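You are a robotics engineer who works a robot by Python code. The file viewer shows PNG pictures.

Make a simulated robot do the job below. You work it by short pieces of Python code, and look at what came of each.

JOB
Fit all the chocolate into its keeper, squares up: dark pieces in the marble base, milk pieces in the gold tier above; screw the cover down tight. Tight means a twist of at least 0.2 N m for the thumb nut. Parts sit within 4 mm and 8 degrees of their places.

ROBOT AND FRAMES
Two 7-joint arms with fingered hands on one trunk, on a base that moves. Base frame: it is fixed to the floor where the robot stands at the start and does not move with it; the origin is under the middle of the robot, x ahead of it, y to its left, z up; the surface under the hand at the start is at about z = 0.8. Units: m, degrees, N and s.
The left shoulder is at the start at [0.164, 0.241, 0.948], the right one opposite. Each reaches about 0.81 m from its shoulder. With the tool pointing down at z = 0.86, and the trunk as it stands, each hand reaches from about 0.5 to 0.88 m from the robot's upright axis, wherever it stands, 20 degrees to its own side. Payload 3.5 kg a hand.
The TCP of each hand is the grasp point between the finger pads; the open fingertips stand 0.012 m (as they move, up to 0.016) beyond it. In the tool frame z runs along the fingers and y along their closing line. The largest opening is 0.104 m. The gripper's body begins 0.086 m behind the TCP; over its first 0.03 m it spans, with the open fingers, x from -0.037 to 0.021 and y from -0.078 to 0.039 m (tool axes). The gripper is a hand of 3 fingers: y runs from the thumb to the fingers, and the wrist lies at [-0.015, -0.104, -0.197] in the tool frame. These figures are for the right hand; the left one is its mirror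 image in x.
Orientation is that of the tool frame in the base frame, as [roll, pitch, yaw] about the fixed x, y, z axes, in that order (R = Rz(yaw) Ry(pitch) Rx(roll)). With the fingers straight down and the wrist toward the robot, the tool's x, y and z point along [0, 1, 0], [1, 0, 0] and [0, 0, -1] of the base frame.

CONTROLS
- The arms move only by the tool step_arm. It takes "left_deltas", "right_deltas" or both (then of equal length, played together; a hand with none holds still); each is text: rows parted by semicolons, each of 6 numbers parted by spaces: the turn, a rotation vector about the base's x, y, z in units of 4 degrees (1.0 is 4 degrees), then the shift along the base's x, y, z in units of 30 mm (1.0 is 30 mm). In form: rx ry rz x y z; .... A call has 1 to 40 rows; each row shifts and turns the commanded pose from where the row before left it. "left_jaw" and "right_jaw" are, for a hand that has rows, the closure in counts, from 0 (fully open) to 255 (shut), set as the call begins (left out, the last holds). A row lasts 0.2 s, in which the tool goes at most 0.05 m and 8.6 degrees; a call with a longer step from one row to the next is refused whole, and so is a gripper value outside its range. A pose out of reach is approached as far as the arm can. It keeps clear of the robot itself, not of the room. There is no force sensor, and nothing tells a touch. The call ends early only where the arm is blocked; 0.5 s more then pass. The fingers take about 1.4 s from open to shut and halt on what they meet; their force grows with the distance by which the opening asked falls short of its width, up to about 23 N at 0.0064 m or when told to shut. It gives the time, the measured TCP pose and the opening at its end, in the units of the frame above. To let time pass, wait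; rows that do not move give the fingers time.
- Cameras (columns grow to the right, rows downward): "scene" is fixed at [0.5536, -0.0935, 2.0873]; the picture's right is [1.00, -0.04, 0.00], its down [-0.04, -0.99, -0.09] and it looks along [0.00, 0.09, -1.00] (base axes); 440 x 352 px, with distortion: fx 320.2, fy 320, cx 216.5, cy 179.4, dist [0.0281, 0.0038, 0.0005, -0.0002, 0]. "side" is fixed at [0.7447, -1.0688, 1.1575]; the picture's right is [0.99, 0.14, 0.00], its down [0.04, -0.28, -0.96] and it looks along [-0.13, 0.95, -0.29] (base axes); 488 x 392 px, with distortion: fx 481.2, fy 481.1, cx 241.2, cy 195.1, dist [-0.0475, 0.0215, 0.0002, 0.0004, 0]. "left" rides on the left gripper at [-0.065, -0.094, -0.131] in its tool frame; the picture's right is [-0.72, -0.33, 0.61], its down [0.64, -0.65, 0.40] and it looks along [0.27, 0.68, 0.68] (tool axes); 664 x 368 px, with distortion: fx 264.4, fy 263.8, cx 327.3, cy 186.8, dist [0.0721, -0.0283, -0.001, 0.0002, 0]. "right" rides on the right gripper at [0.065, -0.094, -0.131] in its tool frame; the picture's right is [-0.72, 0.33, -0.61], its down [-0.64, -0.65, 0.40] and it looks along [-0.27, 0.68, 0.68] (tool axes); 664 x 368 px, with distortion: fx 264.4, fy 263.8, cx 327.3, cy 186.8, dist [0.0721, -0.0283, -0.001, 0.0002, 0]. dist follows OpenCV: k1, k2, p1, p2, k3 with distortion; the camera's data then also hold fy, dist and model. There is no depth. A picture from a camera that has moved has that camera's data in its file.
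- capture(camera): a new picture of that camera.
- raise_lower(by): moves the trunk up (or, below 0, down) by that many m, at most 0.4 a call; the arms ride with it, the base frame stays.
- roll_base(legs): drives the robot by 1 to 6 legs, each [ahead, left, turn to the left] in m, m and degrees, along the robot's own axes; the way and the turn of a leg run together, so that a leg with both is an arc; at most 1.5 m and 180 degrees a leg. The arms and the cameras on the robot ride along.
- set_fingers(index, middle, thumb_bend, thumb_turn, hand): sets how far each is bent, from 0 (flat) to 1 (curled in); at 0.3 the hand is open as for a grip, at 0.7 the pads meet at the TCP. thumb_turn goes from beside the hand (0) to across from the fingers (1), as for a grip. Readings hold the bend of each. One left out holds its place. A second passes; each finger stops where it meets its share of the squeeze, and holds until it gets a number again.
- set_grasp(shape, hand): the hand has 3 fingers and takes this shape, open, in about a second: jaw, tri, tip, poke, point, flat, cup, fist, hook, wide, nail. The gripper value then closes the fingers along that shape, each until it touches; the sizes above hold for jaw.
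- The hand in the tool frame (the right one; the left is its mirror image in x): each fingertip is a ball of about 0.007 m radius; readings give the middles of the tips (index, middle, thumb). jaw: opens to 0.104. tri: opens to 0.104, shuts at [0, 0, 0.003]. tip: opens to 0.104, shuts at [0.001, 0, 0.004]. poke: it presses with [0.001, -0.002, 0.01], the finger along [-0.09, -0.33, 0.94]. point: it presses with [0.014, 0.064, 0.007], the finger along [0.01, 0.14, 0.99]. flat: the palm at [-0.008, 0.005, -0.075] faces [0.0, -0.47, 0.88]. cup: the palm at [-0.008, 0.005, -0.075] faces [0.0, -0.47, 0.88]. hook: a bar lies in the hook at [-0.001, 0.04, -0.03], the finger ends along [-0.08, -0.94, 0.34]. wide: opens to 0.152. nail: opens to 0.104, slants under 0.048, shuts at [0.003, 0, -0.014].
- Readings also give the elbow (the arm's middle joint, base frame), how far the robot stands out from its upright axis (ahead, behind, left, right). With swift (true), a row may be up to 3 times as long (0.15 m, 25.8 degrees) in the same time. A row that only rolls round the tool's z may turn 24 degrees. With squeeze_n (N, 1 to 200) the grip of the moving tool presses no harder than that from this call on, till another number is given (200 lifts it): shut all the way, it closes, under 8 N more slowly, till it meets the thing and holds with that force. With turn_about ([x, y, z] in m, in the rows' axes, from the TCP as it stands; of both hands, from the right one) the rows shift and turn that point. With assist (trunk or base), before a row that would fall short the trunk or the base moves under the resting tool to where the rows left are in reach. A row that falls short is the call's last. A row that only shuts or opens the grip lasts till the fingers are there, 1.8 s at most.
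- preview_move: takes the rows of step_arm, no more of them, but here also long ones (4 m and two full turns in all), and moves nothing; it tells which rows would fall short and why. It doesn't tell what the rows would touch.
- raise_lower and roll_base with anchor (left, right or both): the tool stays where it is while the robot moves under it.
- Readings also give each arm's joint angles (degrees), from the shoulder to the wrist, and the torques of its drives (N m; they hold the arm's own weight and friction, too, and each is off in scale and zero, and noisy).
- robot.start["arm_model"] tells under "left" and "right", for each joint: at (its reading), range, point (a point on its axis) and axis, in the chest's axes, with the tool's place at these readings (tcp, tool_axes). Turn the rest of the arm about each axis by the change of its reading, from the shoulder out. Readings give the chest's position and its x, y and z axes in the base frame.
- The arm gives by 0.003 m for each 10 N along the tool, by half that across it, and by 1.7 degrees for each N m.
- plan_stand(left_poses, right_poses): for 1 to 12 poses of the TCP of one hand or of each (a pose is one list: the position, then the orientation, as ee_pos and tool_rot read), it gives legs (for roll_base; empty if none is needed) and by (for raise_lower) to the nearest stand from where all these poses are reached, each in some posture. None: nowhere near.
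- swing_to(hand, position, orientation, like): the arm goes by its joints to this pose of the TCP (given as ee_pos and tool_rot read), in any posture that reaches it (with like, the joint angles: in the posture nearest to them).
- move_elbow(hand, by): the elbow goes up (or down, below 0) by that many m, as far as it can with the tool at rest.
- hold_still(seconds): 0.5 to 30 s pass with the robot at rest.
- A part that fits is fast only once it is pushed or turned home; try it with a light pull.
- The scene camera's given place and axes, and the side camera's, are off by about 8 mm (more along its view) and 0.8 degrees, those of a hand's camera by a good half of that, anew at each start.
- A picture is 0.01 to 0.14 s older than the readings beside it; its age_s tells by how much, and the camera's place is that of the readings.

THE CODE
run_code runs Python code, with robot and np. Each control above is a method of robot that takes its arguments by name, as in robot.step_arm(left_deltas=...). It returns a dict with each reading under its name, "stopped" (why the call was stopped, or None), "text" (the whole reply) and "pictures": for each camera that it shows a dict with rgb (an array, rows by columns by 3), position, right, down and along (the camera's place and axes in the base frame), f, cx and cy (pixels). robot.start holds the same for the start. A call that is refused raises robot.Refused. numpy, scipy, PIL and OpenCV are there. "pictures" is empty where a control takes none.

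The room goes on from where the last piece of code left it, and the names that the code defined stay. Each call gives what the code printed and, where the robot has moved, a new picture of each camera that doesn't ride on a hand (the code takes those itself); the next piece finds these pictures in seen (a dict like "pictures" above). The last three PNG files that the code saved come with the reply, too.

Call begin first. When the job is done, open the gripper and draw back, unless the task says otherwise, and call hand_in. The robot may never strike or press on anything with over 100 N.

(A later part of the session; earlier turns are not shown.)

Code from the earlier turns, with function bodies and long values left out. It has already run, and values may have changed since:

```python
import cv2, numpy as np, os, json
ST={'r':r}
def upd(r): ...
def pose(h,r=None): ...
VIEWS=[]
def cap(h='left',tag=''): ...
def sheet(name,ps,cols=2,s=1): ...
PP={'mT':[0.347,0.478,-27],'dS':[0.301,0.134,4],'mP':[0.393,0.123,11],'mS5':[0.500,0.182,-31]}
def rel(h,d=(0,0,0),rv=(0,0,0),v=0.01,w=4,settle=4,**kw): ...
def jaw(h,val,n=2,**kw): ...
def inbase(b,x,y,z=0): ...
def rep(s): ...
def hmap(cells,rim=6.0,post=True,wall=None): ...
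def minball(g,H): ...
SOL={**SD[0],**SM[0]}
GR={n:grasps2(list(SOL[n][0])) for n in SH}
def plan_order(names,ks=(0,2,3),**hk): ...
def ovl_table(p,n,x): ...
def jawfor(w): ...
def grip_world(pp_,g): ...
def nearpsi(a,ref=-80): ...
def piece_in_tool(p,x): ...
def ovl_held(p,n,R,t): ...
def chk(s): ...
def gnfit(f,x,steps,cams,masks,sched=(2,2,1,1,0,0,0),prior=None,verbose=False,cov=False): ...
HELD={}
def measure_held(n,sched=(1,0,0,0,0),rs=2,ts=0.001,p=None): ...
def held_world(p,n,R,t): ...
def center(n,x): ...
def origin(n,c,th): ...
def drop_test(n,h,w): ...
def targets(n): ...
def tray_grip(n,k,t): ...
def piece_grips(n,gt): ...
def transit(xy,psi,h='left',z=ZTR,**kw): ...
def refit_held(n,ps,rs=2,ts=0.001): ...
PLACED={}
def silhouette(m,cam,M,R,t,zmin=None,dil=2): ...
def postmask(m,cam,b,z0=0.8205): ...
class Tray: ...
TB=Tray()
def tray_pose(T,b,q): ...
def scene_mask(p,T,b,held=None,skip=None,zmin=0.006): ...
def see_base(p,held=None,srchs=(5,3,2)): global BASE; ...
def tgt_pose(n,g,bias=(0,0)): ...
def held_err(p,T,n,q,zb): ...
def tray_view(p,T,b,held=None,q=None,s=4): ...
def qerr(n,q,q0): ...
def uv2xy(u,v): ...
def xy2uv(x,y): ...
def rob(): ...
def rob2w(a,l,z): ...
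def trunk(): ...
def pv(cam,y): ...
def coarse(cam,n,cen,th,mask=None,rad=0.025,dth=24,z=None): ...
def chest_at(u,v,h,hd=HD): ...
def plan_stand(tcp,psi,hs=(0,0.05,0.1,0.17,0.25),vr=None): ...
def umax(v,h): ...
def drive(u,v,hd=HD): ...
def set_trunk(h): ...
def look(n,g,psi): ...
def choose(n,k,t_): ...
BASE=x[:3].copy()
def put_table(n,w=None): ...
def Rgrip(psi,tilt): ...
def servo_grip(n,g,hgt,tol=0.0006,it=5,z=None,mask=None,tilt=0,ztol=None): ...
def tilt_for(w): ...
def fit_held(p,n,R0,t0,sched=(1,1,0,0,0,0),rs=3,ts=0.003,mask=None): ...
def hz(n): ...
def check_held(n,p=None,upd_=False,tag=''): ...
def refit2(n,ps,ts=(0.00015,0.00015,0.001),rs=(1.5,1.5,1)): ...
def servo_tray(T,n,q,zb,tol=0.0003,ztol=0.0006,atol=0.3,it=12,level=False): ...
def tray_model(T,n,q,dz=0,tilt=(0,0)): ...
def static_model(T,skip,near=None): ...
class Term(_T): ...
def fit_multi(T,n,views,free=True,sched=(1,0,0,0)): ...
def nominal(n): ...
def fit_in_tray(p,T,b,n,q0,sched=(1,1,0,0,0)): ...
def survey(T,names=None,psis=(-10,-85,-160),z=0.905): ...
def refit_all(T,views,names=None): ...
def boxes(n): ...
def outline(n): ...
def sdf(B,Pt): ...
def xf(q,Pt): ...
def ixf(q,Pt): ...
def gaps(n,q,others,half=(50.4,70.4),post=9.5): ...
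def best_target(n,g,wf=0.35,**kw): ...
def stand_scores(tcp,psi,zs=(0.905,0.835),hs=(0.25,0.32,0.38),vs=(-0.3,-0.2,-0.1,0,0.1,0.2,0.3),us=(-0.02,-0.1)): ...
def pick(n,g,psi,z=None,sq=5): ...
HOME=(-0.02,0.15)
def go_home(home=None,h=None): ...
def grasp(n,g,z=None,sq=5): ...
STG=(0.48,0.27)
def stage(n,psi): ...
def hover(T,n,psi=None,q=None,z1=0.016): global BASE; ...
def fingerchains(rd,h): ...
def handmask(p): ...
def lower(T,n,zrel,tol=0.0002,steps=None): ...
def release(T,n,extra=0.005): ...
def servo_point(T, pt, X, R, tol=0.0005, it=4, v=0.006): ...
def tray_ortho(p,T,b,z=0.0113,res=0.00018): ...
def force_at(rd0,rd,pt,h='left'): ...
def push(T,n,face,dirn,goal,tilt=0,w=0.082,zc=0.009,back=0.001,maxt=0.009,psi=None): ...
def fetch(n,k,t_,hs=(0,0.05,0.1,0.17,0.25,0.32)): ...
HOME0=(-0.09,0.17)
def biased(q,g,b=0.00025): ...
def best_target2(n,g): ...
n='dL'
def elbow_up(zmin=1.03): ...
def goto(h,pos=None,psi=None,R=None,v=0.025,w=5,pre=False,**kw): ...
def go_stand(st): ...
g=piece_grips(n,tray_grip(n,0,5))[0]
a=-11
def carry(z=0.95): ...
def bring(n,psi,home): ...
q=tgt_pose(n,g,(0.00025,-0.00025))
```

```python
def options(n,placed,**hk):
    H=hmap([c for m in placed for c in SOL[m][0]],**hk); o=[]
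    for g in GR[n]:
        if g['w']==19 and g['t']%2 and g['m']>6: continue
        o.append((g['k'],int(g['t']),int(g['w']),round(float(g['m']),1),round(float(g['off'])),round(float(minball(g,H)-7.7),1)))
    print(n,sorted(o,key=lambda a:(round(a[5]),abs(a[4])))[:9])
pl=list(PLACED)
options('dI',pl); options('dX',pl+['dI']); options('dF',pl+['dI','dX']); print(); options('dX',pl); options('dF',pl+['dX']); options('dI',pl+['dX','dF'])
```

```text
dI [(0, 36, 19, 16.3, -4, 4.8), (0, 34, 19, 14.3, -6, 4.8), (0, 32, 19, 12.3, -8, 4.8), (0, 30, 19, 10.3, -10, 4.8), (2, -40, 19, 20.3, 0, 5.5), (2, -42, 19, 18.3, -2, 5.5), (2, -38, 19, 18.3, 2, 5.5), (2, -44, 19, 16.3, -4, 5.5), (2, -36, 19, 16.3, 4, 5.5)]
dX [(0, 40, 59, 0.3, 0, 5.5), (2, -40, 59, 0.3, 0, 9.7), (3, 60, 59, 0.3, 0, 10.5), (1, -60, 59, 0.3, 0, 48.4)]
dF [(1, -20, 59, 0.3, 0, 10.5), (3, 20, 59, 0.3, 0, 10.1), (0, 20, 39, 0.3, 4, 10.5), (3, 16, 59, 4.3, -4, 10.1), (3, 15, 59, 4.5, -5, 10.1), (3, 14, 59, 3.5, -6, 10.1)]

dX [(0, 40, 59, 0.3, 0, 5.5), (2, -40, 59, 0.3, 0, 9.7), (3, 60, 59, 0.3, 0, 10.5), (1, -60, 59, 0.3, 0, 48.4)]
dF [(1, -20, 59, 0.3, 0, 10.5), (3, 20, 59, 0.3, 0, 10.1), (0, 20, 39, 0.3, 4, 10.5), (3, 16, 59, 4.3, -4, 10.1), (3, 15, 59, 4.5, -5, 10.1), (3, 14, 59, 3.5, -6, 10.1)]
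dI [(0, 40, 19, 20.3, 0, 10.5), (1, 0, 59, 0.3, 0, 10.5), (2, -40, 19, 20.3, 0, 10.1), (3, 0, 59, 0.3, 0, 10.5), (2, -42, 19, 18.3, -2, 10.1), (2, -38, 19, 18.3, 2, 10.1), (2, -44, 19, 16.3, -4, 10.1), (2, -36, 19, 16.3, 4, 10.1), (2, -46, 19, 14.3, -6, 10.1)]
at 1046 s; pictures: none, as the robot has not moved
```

```python
n='dI'; g,a=fetch(n,0,34)
```

```text
dI 30 (np.float64(18.050040596581162), 0.02, np.float64(-0.624), 0.05, array([105.,  21., -73.,  50.,  48., -74.,  52.]), 19)
stand [ 0.0171 -0.6331] 6.5
trunk 0.17 left z 0.9297 elbow [0.3292, -0.1484, 1.0054]
elbow 1.0054 -> [0.3212, -0.113, 1.1153]
trunk 0.05 left z 0.9306 elbow [0.38, -0.1218, 0.9664]
elbow 0.9664 -> [0.354, -0.1032, 1.0321]
slower (True, np.float64(14.842057827255545), np.float64(31.97181019999296), array([118.,  20., -84.,  41.,  62., -76.,  46.]))
1074.0 [0.8592, -0.2619, 0.903] [179.9, 0.1, 119.7] [117.4, 19.9, -82.6, 41.2, 61.3, -75.2, 45.4] 0.0354
look [  0.8457  -0.2402 -61.507    0.8006] 4.8 vs guess [-0.8  0.2] -1.5
elbow [0.4919, -0.2603, 1.0418]
at 1074 s; pictures: scene, side, l.png
```

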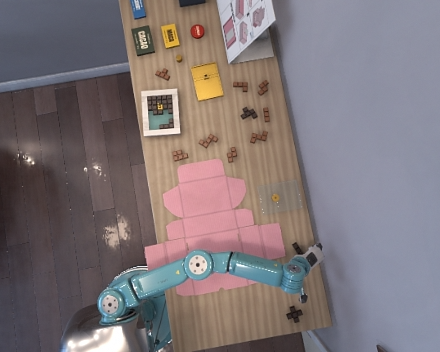

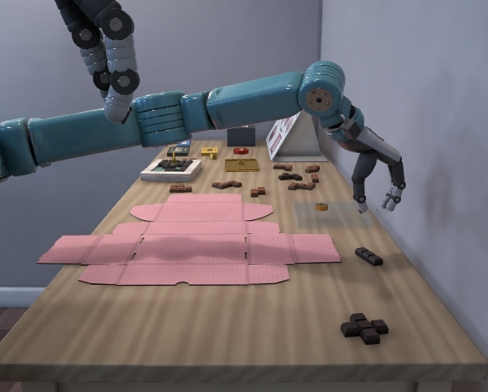

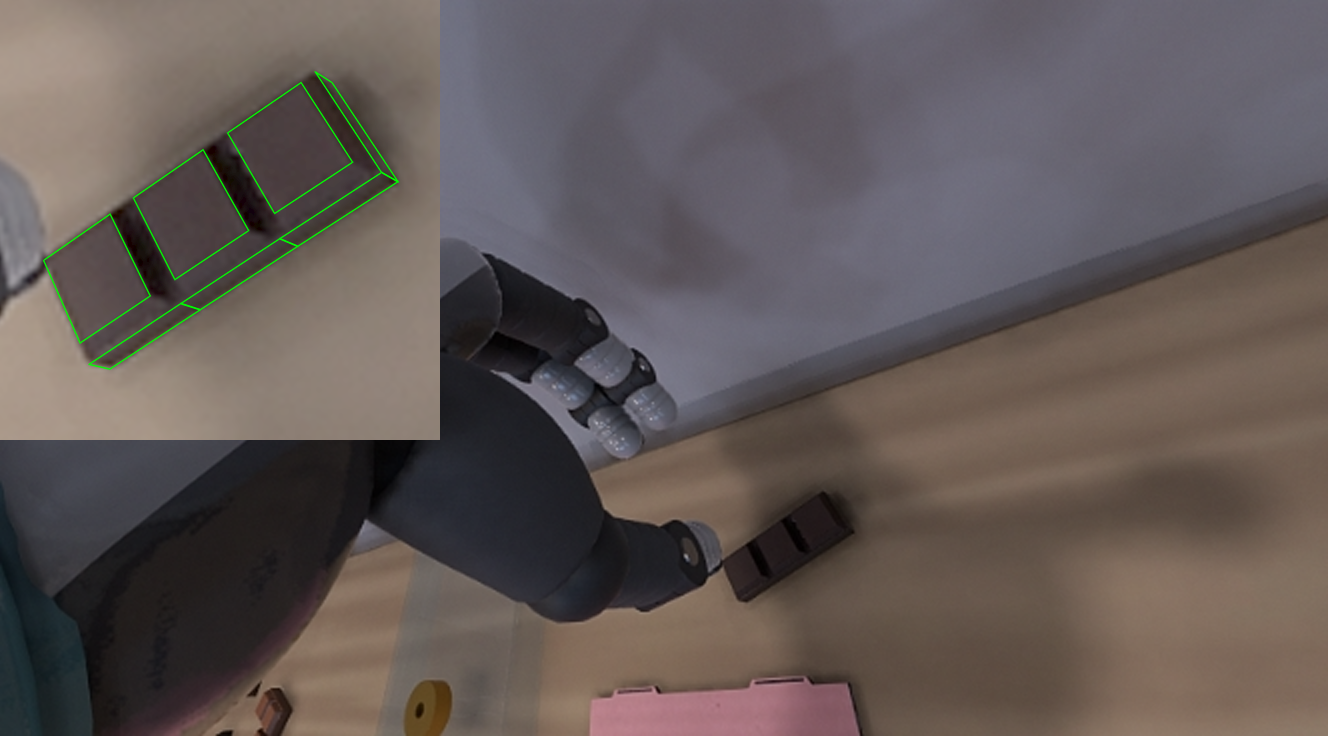

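```python
pick(n,g,a); bring(n,2,HOME0)
rel('left',(0,0,-0.028),v=0.008); check_held(n)
for sq in(2.5,1.2):
    r=jaw('left',255,6,squeeze_n=sq); print(sq,r['left_fingertips']); p,R,t_,e,d=measure_held(n,ts=(0.001,0.001,0.0003),rs=2); print((d[:3]*1000).round(2),d[3:].round(1),e,r['left_width'])
```

```text
seen 4.5 moved [ 0.3 -0.2]
servo 1 [ 1.1 -0.1  0.2] [ 0.5 -0.3 -0.1] 4.7
servo 2 [-0.4  0.4  0. ] [-0.1 -0.3  0.3] 4.7
free height 13.13 TP z 0.8125 dtorque [-3.52  0.22 -1.36 -0.11  0.11 -0.31 -0.1 ]
free height 13.94 TP z 0.8127 dtorque [-4.9   0.44 -1.84 -0.41  0.44 -0.31 -0.04]
free height 13.05 TP z 0.8127 dtorque [-5.71 -0.14 -2.23 -0.12  0.57 -0.46 -0.07]
closed [ 6.63 -2.4  11.07] 6.2
in hand lifted [-0.03 -0.01  1.3 ] [1.4 0.7 0.7] 5.6 0.0114
refit [-0.07 -0.1   0.2 ] [-0.5 -0.4  2. ] 4.4 centre [ 6.57 -2.58 12.57] tilt [0.1 0.9]
slower (True, np.float64(14.388871917907046), np.float64(34.73881339459426), array([121.,  53., -75., 105.,  83., -80.,  33.]))
trunk 0.32 left z 1.2208 elbow [0.3609, -0.1953, 1.2664]
stand [-0.0979  0.1858] 7.3
in hand staged [-0.17  0.05  0.28] [ 1.7  0.  -0.3] 4.0 0.0113
refit [-0.2   0.01  0.18] [ 1.9  0.3 -0.4] 4.2 centre [ 6.39 -2.74 12.75] tilt [0.3 2.8]
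in hand  [-0.02  0.01  0.12] [ 0.3 -0.2 -0. ] 3.9 0.0113
2.5 [[-0.0082, 0.0106, 0.004], [0.0092, 0.0123, 0.0036], [-0.0007, -0.0184, 0.003]]
[-0.12 -0.59  0.07] [ 0.5 -1.9  0.6] 4.2213642684459405 0.0119
1.2 [[-0.0082, 0.0106, 0.004], [0.0092, 0.0123, 0.0036], [-0.0007, -0.0184, 0.003]]
[-0.55 -1.27  0.12] [ 0.5 -4.2  1.6] 4.8945456617521685 0.0111
at 1122 s; pictures: scene, side, a.png
```

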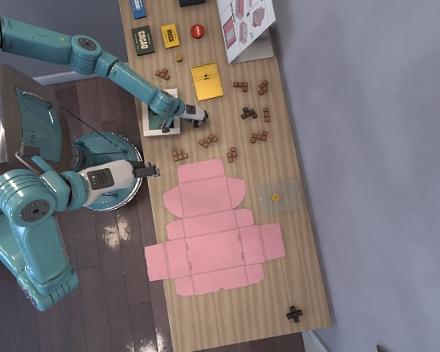

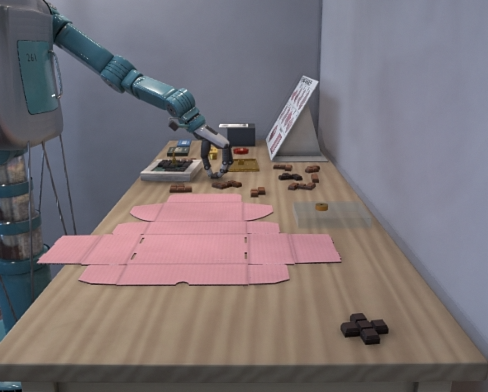

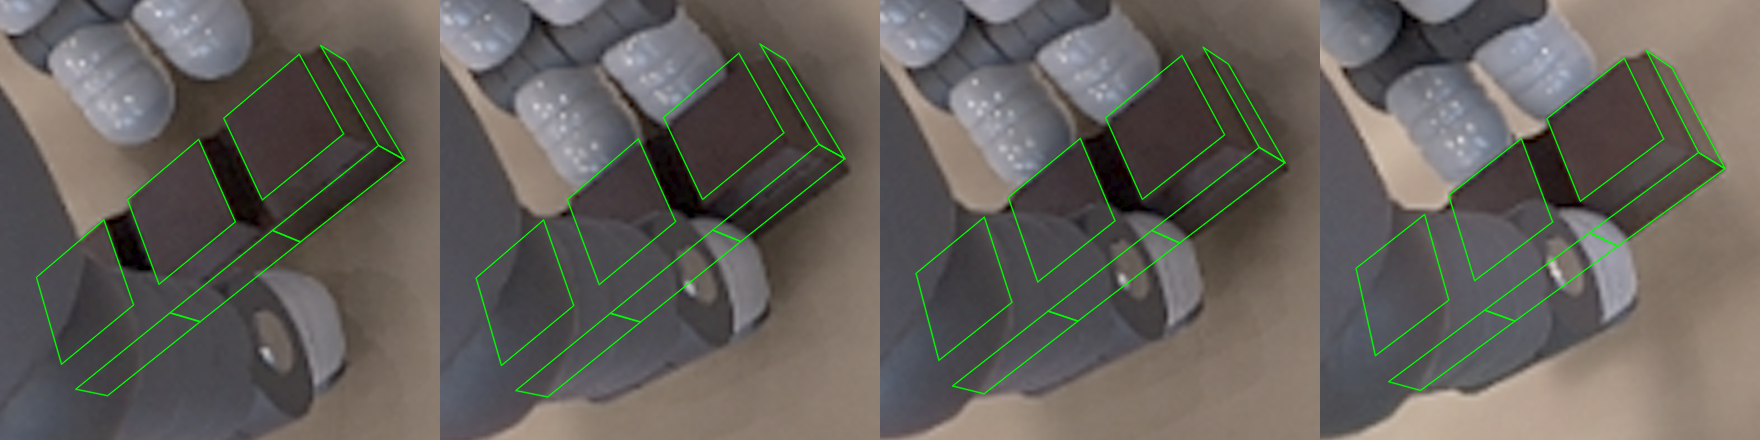

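```python
jaw('left',255,4,squeeze_n=4)
p,R,t_,e,d=measure_held(n,ts=(0.001,0.001,0.0003),rs=2); HELD[n]=(R,t_)
rel('left',(0,0,0.02)); goto('left',(STG[0],STG[1],0.84),-100,v=0.02); put_table(n)
rel('left',(0,0,0.1),v=0.02); drive(*HOME)
def regrasp(n,k,t_,ref=-90,sq=5):
    gs=piece_grips(n,tray_grip(n,k,t_)); g=min(gs,key=lambda g:abs(nearpsi(grip_world(PP[n],g)[1],ref)-ref))
    pick(n,g,ref,sq=sq); sheet('a.png',ST['gi'],3); return g
g=regrasp(n,2,-34,ref=-100,sq=3)
```

```text
slower (False, np.float64(15.100118627833872), np.float64(14.093544346320122), array([ 67.,  -2., -67.,  22.,  96., -71., -97.]))
Traceback (most recent call last):
  File "code77", line 4, in <module>
    rel('left',(0,0,0.02)); goto('left',(STG[0],STG[1],0.84),-100,v=0.02); put_table(n)
                            ~~~~^^^^^^^^^^^^^^^^^^^^^^^^^^^^^^^^^^^^^^^^^
  File "code70", line 9, in goto
    print('slower',e); return _goto(h,pos,psi,R,v*0.6,w*0.6,pre,**kw)
                              ~~~~~^^^^^^^^^^^^^^^^^^^^^^^^^^^^^^^^^^
  File "code18", line 20, in goto
    if (not ok or worst>12) and not force: raise Unsafe(str((ok,worst,marg,q.round())))
                                           ^^^^^^^^^^^^^^^^^^^^^^^^^^^^^^^^^^^^^^^^^^^^
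Unsafe: (False, np.float64(10.832883074573978), np.float64(0.0), array([  71.,  -11.,  -67.,    2.,  100.,  -73., -107.]))
at 1124 s; pictures: scene, side
```

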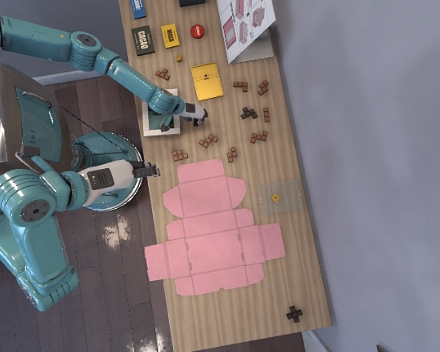

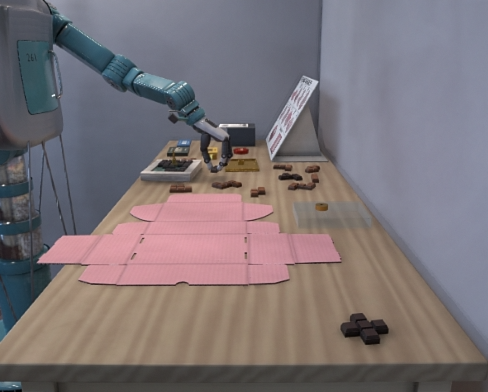

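```python
goto('left',(STG[0],STG[1],0.825),-30,v=0.01); put_table(n)
rel('left',(0,0,0.1),v=0.02); drive(*HOME)
def regrasp(n,k,t_,ref=-90,sq=5):
    gs=piece_grips(n,tray_grip(n,k,t_)); g=min(gs,key=lambda g:abs(nearpsi(grip_world(PP[n],g)[1],ref)-ref))
    pick(n,g,ref,sq=sq); sheet('a.png',ST['gi'],3); return g
g=regrasp(n,2,-34,ref=-30,sq=3)
```

```text
put dI [0.4809 0.2787 0.8018] -122.3 4.3
stand [-0.0217  0.1498] 7.1
seen 5.1 moved [0.6 0.2]
servo 1 [-0.9 -0.2 -0.6] [-0.2 -0.  -0. ] 4.5
servo 4 [-1.  -0.6  0.2] [0.1 0.2 0.3] 4.8
free height 13.53 TP z 0.8133 dtorque [-2.94  0.33 -2.41 -0.5   0.08 -0.44 -0.04]
free height 11.26 TP z 0.8129 dtorque [-3.91  0.09 -2.72 -0.49  0.12 -0.55  0.01]
free height 11.53 TP z 0.8125 dtorque [-3.31 -0.51 -2.85 -0.88 -0.09 -0.34 -0.05]
closed [-6.79 -3.9  10.83] 4.7
in hand lifted [-0.33  0.15  0.81] [ 0.1 -0.1 -1.2] 4.9 0.011
refit [-0.08  0.17 -0.03] [ 0.4 -0.7  1.1] 5.4 centre [-7.27 -3.63 11.61] tilt [-0.9  0.6]
at 1156 s; pictures: scene, side, a.png
```

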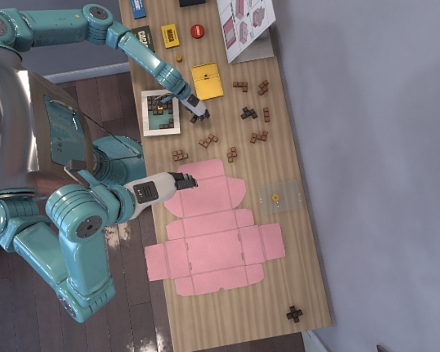

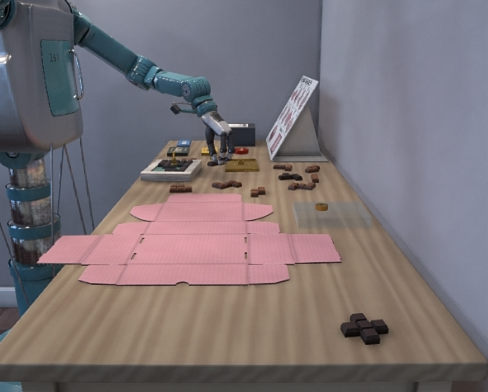

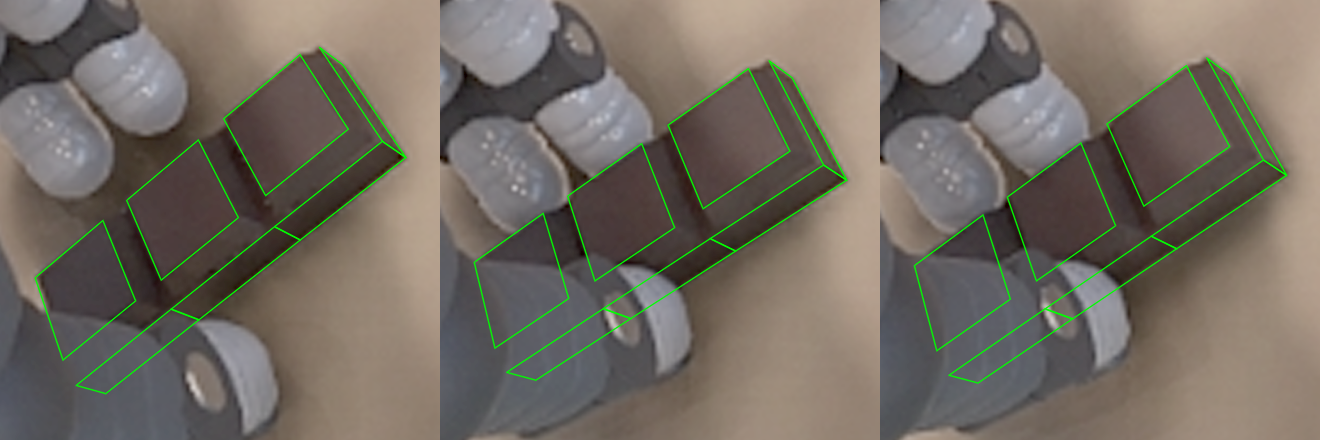

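```python
q=best_target2(n,g)
hover(TB,n,q=biased(q,g,0.0002)); refit2(n,ST['obs'],ts=(0.0003,0.0003,0.0004),rs=(1,1,1.5)); lower(TB,n,0.0056)
```

```text
target offset [-0.01 -0.26  0.4 ] {'wall': 0.59, 'dW': 0.62}
tray [ 0.3347  0.311   2.083  -0.0003]
tray servo z=40.0 1 [-0.57  1.27  0.95] 0.15 tilt [-0.6 -1. ]
in hand  [ 0.14  0.03 -0.06] [2.5 0.2 0.9] 6.9 0.0136
in hand  [ 0.25 -0.04 -0.19] [ 0.1 -1.2  1.5] 7.5 0.0136
tray servo z=16.0 3 [-0.23 -0.43  0.18] 0.15 tilt [-0.5 -0.9]
in hand  [0.11 0.1  0.21] [ 1.4  0.1 -0.3] 7.4 0.0126
refit [0.4  0.22 0.35] [1.6 0.2 0.2] 8.1 centre [-6.85 -3.55 11.96] tilt [-0.8  2.2]
tray servo z=12.5 1 [-0.29  0.26  0.02] -0.18 tilt [-2.2 -1. ]
tray servo z=5.6 2 [-0.06 -0.12 -0.39] 0.29 tilt [-2.1 -0.9]
in hand  [ 0.19 -0.03  0.56] [-1.5  0.3  0.6] 8.7 0.0118
[13.3, 0.3, 5.25, 1.93, 0.32, -0.15, 0.06]
at 1173 s; pictures: scene, side, t.png
```

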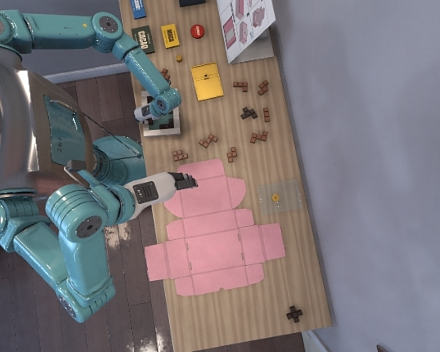

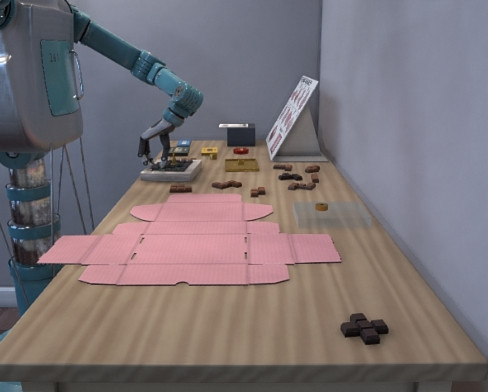

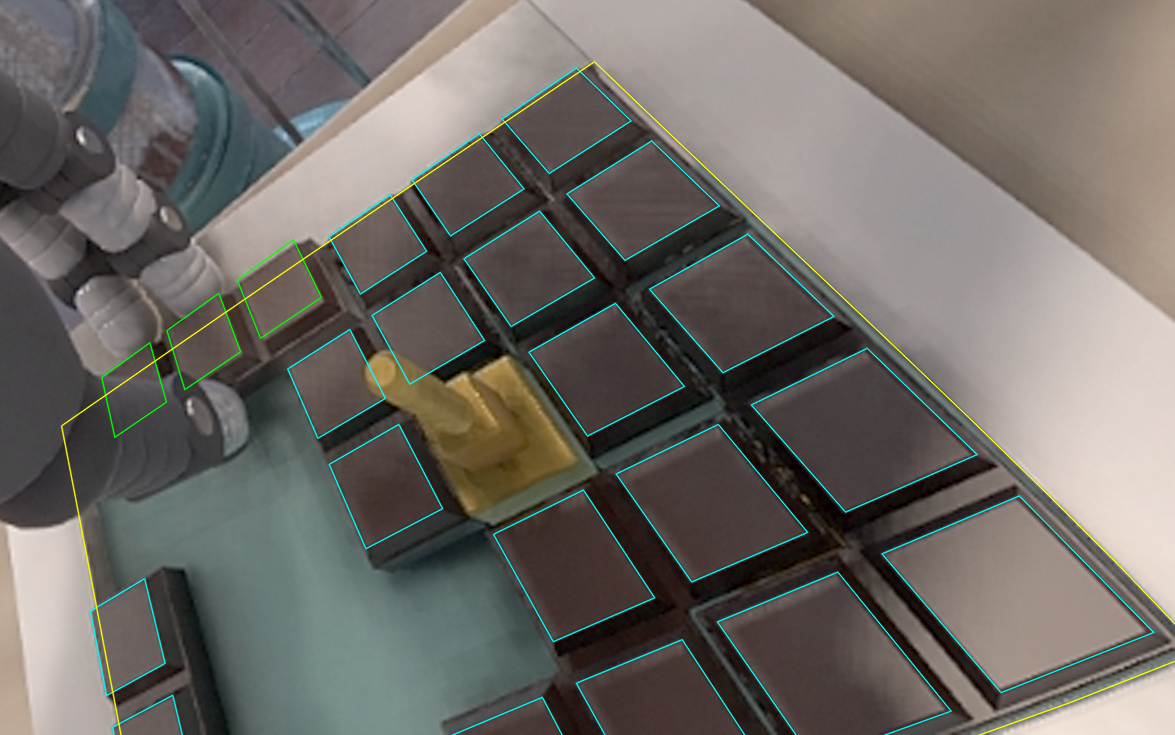

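```python
release(TB,n,extra=0.012); survey(TB,[n,'dW'],psis=(-30,-90,-160))
```

```text
released [ 0.11 -0.42 -0.4 ] 10.0
dI xy,deg [-0.01 -0.52  0.07] z 0.17 tilt [ 0.3 -0.1] 7.2
dW xy,deg [-0.04  0.01  0.37] z 0.20 tilt [ 0.5 -0.7] 8.6
at 1187 s; pictures: scene, side, s.png
```

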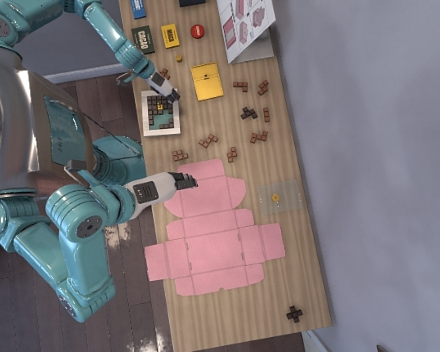

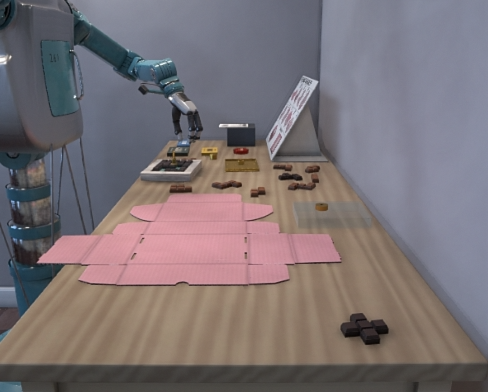

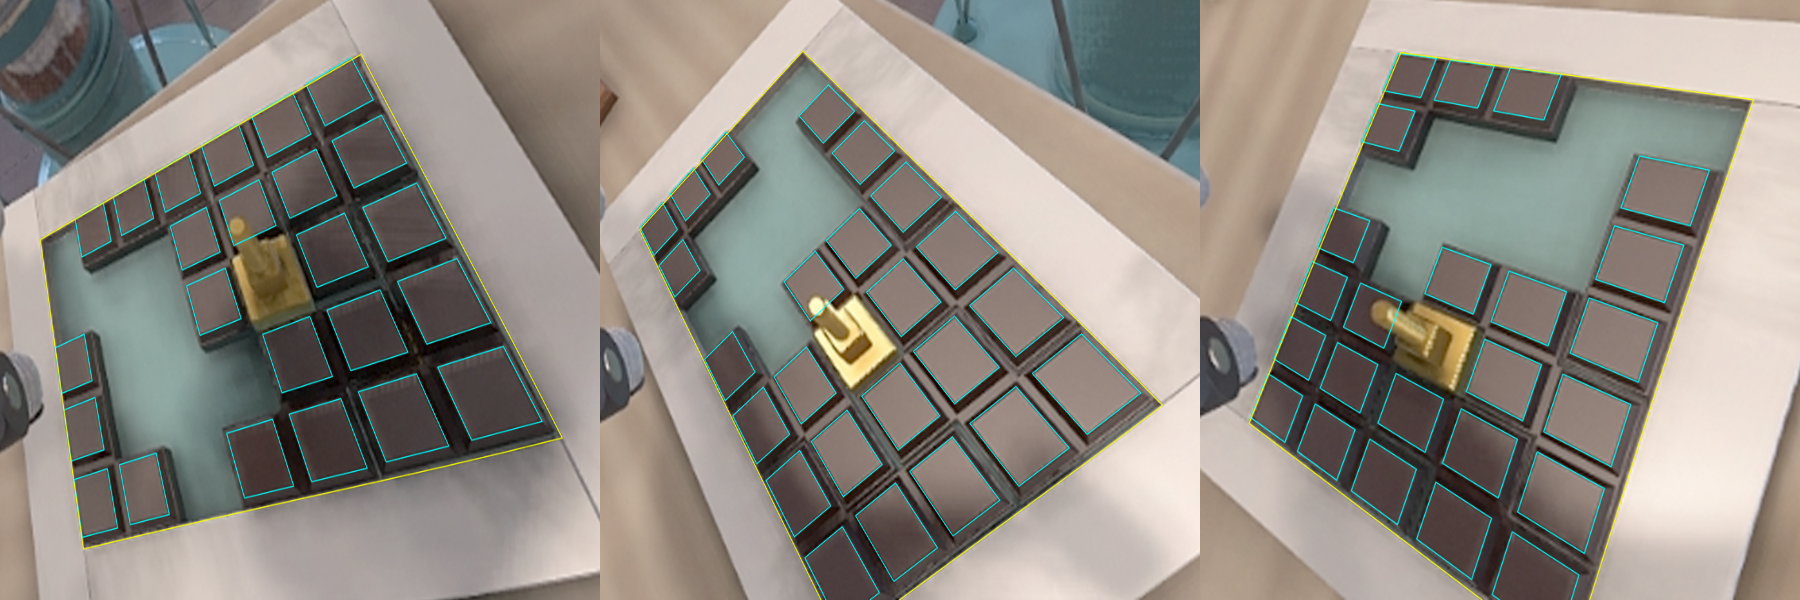

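```python
HOME1=(-0.03,-0.2)
carry(); drive(*HOME1); set_trunk(0.36); carry()
R=Rgrip(92,-9); TH=np.array([0,-0.04-0.0078,0.0026]); tcp=inbase(BASE,-0.04,-0.06)-R@TH
print(goto('left',(tcp[0],tcp[1],0.905),92,R,pre=True))
```

```text
stand [-0.0345 -0.2011] 6.7
trunk 0.36 left z 0.9946 elbow [0.175, 0.2249, 1.1474]
(True, np.float64(6.2), np.float64(7.1), array([   5.,   43.,  -19.,  109.,   -3., -108.,  103.]), 'every row is in reach')
at 1195 s; pictures: scene, side
```

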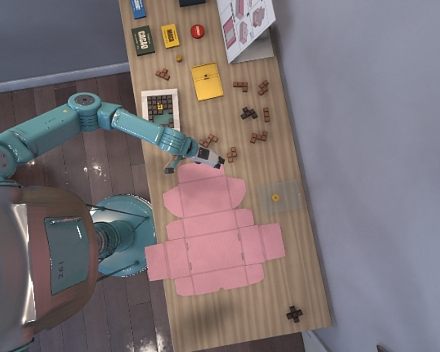

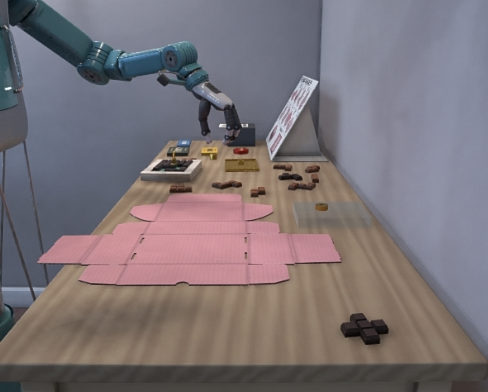

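```python
push(TB,'dI',(-0.040,-0.050),(0,1),0.7,tilt=-9,w=0.08)
n='dX'; g,a=fetch(n,0,40)
```

```text
point 1 [-0.5 -0.4  0.6]
point 2 [-0.6 -0.5  0.2]
point 1 [-0.6  0.5 -0.2]
2 [-0.16 -0.67 -0.31] [0.2 0.1 0.4] [0.0006, -0.048, 0.0033]
3 [-0.07 -0.07 -0.23] [-0.1  0.3  0.7] [0.0006, -0.048, 0.0033]
4 [-0.44  1.03 -0.58] [0.1 0.3 0.4] [0.0006, -0.048, 0.0033]
dX 17 (np.float64(23.139212539527833), 0.02, np.float64(-0.754), 0.17, array([ 86.,  15., -79.,  51.,  44., -61.,  55.]), 26)
stand [ 0.0209 -0.7389] 6.1
trunk 0.17 left z 0.9288 elbow [0.352, -0.2787, 0.978]
elbow 0.978 -> [0.3403, -0.2242, 1.1172]
1231.6 [0.8244, -0.4981, 0.9029] [-180.0, -0.1, 106.9] [97.9, 17.2, -86.6, 55.7, 56.0, -66.8, 55.4] 0.0741
look [ 0.8229 -0.4974 15.3237  0.8015] 6.2 vs guess [-1.1  1.6] -1.7
elbow [0.4666, -0.3899, 1.1041]
at 1232 s; pictures: scene, side, l.png
```

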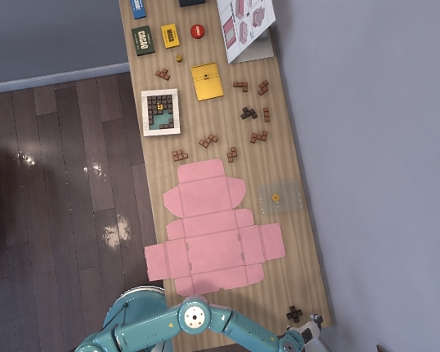

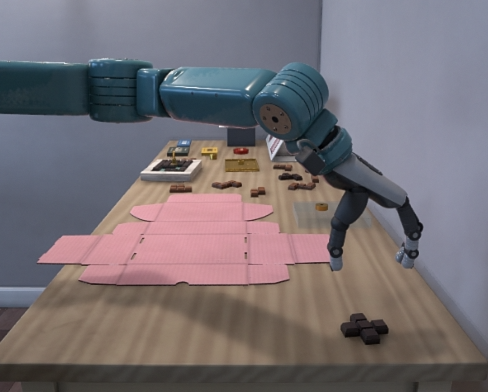

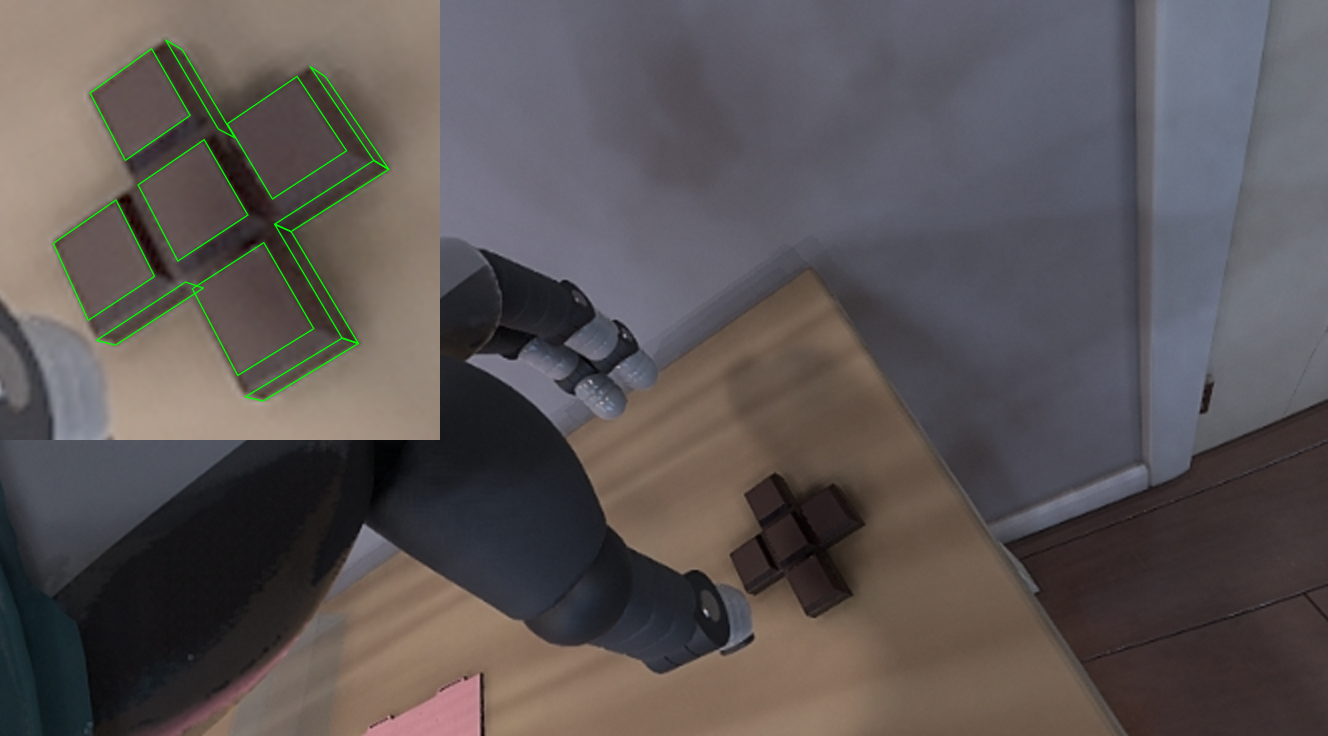

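```python
pick(n,g,a); sheet('a.png',ST['gi'],3); upd(robot.hold_still(seconds=8)); check_held(n)
```

```text
seen 6.1 moved [ 1.  -0.4]
servo 1 [-1.2 -0.2 -0.7] [-0.2  0.  -0.2] 6.2
servo 1 [-0.1 -0.4 -0.5] [-0.1 -0.1 -0.3] 6.1
free height 10.5 TP z 0.8111 dtorque [-3.03  0.12 -1.48  0.07  0.34 -0.2  -0.01]
closed [-0.37 -0.18 10.9 ] 5.8
in hand lifted [ 0.13 -0.08  0.16] [ 0.3 -1.5  0.8] 5.8 0.0544
refit [ 0.04 -0.02  0.13] [-0.4  0.5 -0.3] 6.2 centre [-0.28 -0.28 11.18] tilt [0.  1.1]
in hand  [ 0.3  -0.26  0.14] [-0.7  0.7  0. ] 7.0 0.0548
at 1256 s; pictures: scene, side, a.png
```

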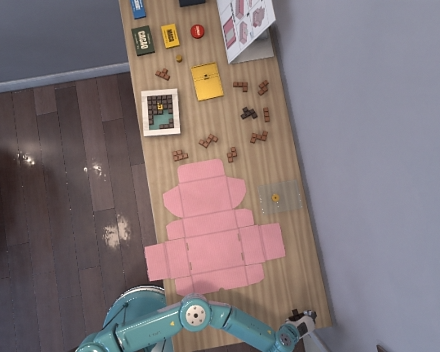

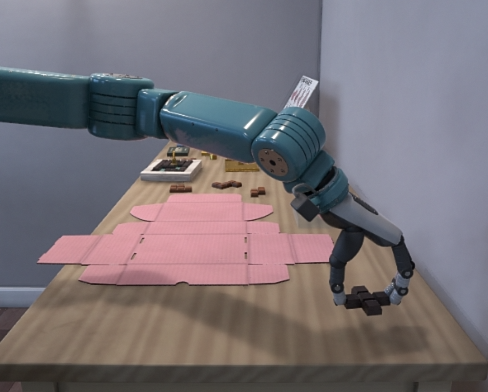

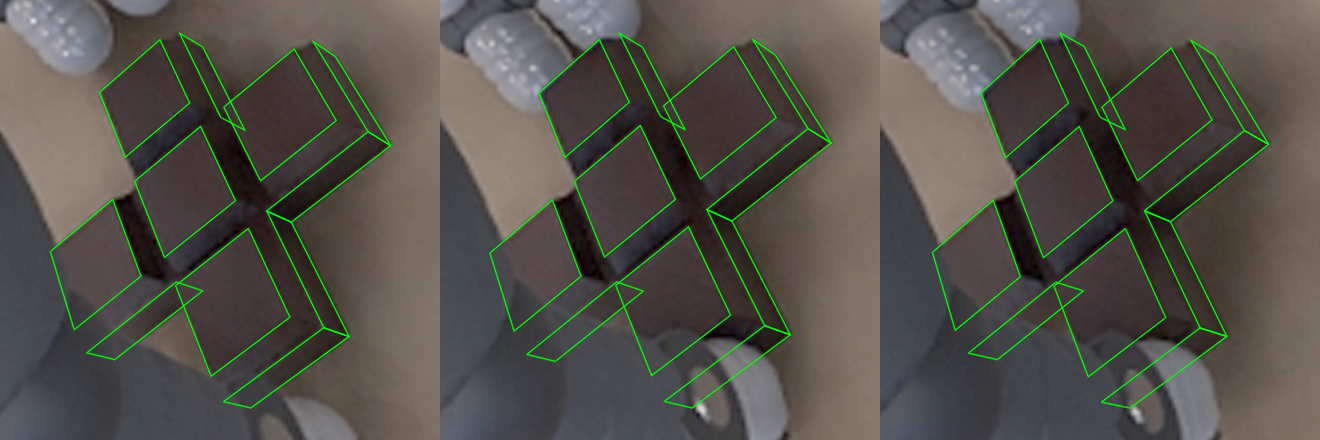

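```python
def ease(n,sq=2.5):
    jaw('left',255,6,squeeze_n=sq); obs=[cap()]; rel('left',(0,0,0.01)); obs.append(cap()); refit2(n,obs,ts=(0.0005,0.001,0.0003),rs=(2,2,2))
    sheet('a.png',[ovl_held(p,n,*HELD[n]) for p in obs])
bring(n,2,HOME0); ease(n)
q=best_target2(n,g); hover(TB,n,q=biased(q,g,0.00025)); lower(TB,n,0.0063)
```

```text
trunk 0.32 left z 1.1001 elbow [0.3316, -0.2669, 1.2073]
stand [-0.0826  0.1805] 4.4
in hand staged [ 0.23 -0.12  0.16] [0.  0.1 0.2] 5.2 0.0543
refit [ 0.1  -0.13  0.23] [-0.2 -0.2  0.1] 6.8 centre [-0.2  -0.39 11.4 ] tilt [-0.1  1.3]
refit [-0.35 -0.39  0.28] [-0.1 -0.6 -0.2] 6.0 centre [-0.6  -0.77 11.68] tilt [-0.3  1.9]
target offset [ 0.03 -0.02 -0.02] {'wall': 0.76, 'post': 1.46, 'dS': 1.1, 'dW': 0.91, 'dL': 1.03}
goto err left [ 0.0024  0.0038 -0.0009] 0.4
tray [0.3346 0.311  2.0369 0.0013]
tray servo z=40.0 2 [-1.11  0.57  0.05] 0.01 tilt [-0.1  1.9]
in hand  [0.02 0.11 0.41] [-0.  -0.1 -0.1] 7.2 0.0551
in hand  [ 0.12 -0.03  0.61] [-0.9  2.  -0.4] 7.7 0.0551
tray servo z=16.0 2 [-0.09 -0.18 -0.2 ] -0.04 tilt [-0.1  0.8]
in hand  [ 0.08 -0.06  0.46] [-1.   1.3 -0.3] 6.7 0.0551
tray servo z=12.5 1 [-0.05  0.02 -0.68] -0.02 tilt [-0.1  0.8]
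tray servo z=6.3 8 [-0.25 -0.01  0.16] -0.02 tilt [-0.2  0.8]
in hand  [ 0.04 -0.02  0.7 ] [-2.2  1.9 -0.2] 6.5 0.0545
[12.09, 0.4, 5.86, 2.82, -0.65, 0.27, 0.04]
at 1296 s; pictures: scene, side, a.png, t.png
```

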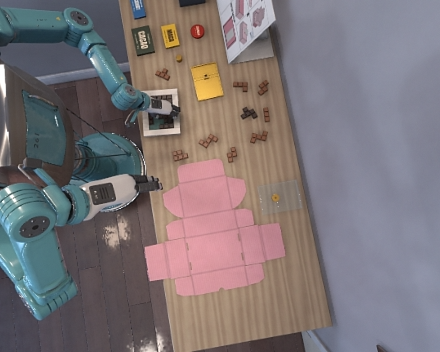

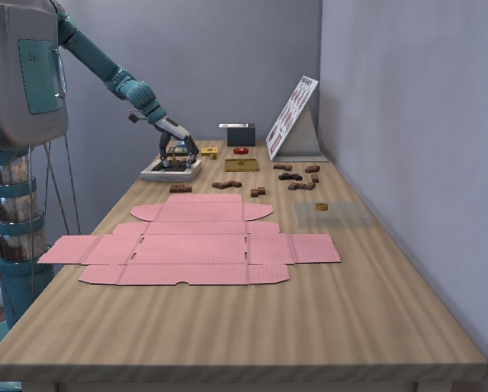

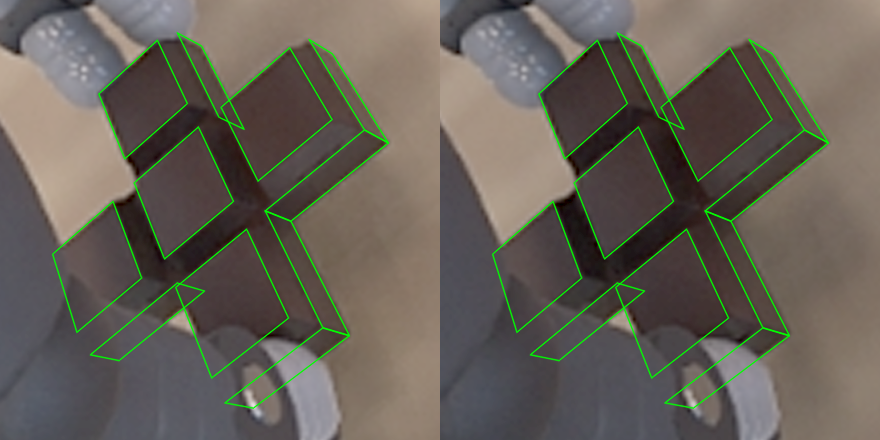

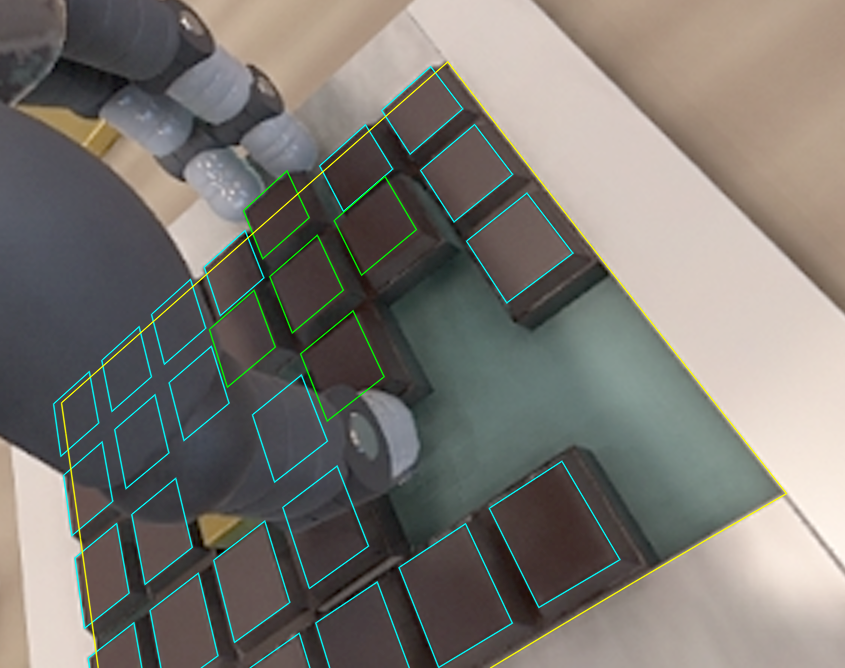

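```python
release(TB,n); survey(TB,[n,'dI','dL','dW'],psis=(-30,-90,-150))
```

```text
released [-0.59  0.52  0.29] 5.7
goto err left [-0.0023 -0.0033 -0.0003] 0.4
dX xy,deg [-0.18  0.54  0.12] z -0.06 tilt [0.2 0.1] 7.6
dI xy,deg [-0.23  1.07 -0.17] z -0.04 tilt [ 0.1 -0.8] 8.0
dL xy,deg [ 0.68 -0.26  0.35] z -0.17 tilt [0.7 0.1] 6.7
dW xy,deg [-0.21  0.6   0.22] z 0.00 tilt [0.1 0.2] 8.9
at 1309 s; pictures: scene, side, s.png
```

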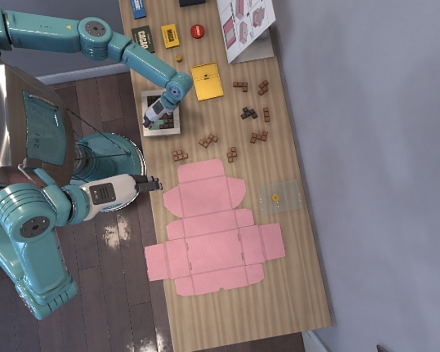

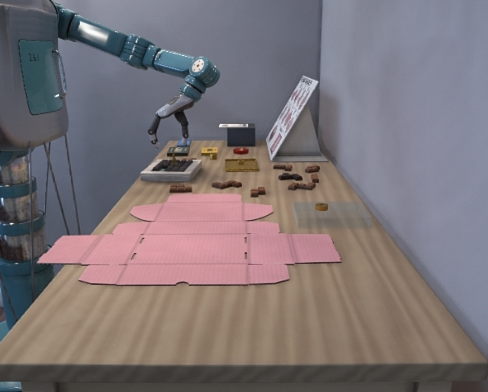

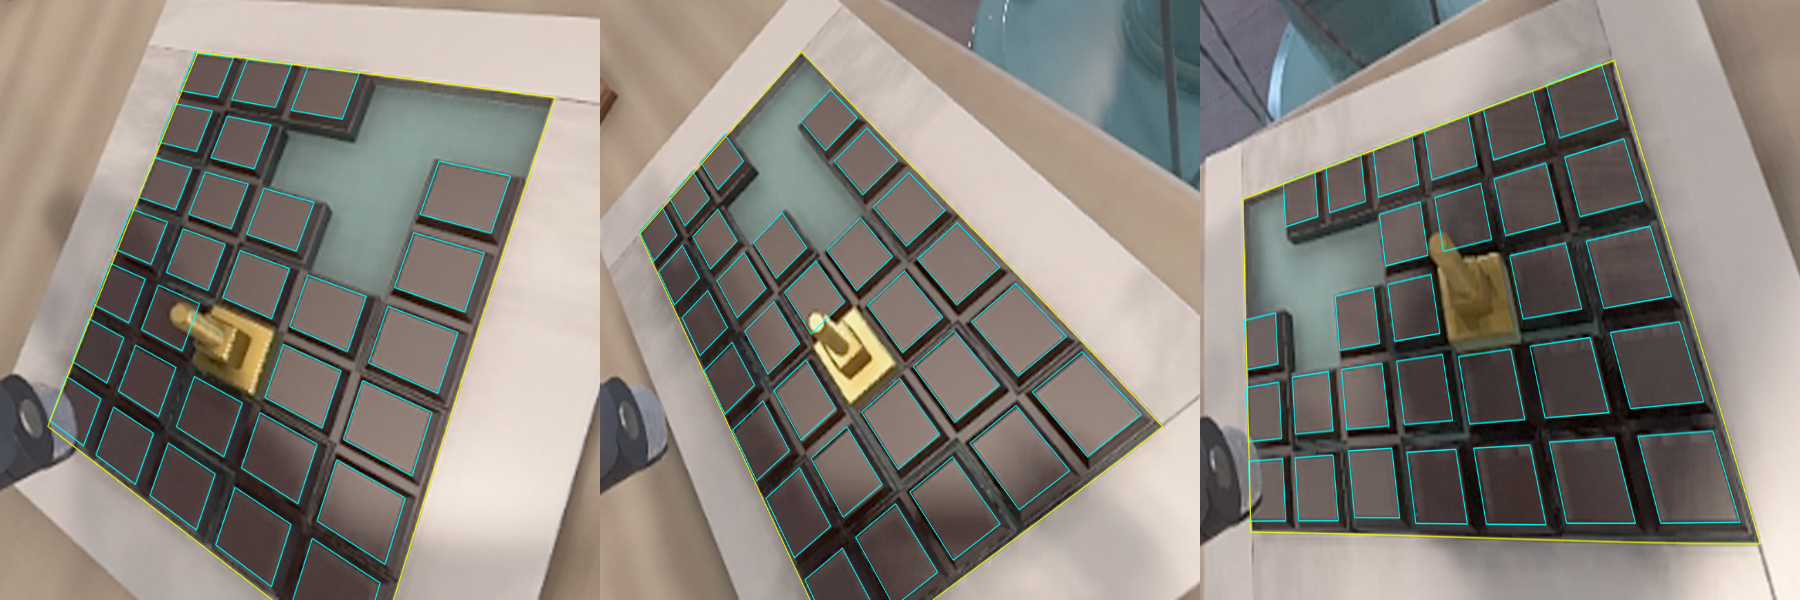

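```python
PP['dF'][0]-=0.004; PP['dF'][1]+=0.002
n='dF'; g,a=fetch(n,3,16)
```

```text
dF 27 (np.float64(25.379822511546255), 0.02, np.float64(-0.007), 0.17, array([ 85.,  24., -80.,  65.,  40., -68.,  67.]), 37)
stand [ 0.0188 -0.0097] 7.9
trunk 0.17 left z 0.9305 elbow [0.2409, 0.4738, 1.0112]
elbow 1.0112 -> [0.2307, 0.5034, 1.1205]
1327.7 [0.6925, 0.2872, 0.9077] [-179.8, -0.1, 117.0] [99.4, 25.2, -89.9, 66.6, 55.3, -71.8, 66.6] 0.0745
look [ 0.6692  0.2871 26.8938  0.8017] 5.4 vs guess [-5.4  5. ] -0.1
elbow [0.3491, 0.3818, 1.1142]
at 1328 s; pictures: scene, side, l.png
```

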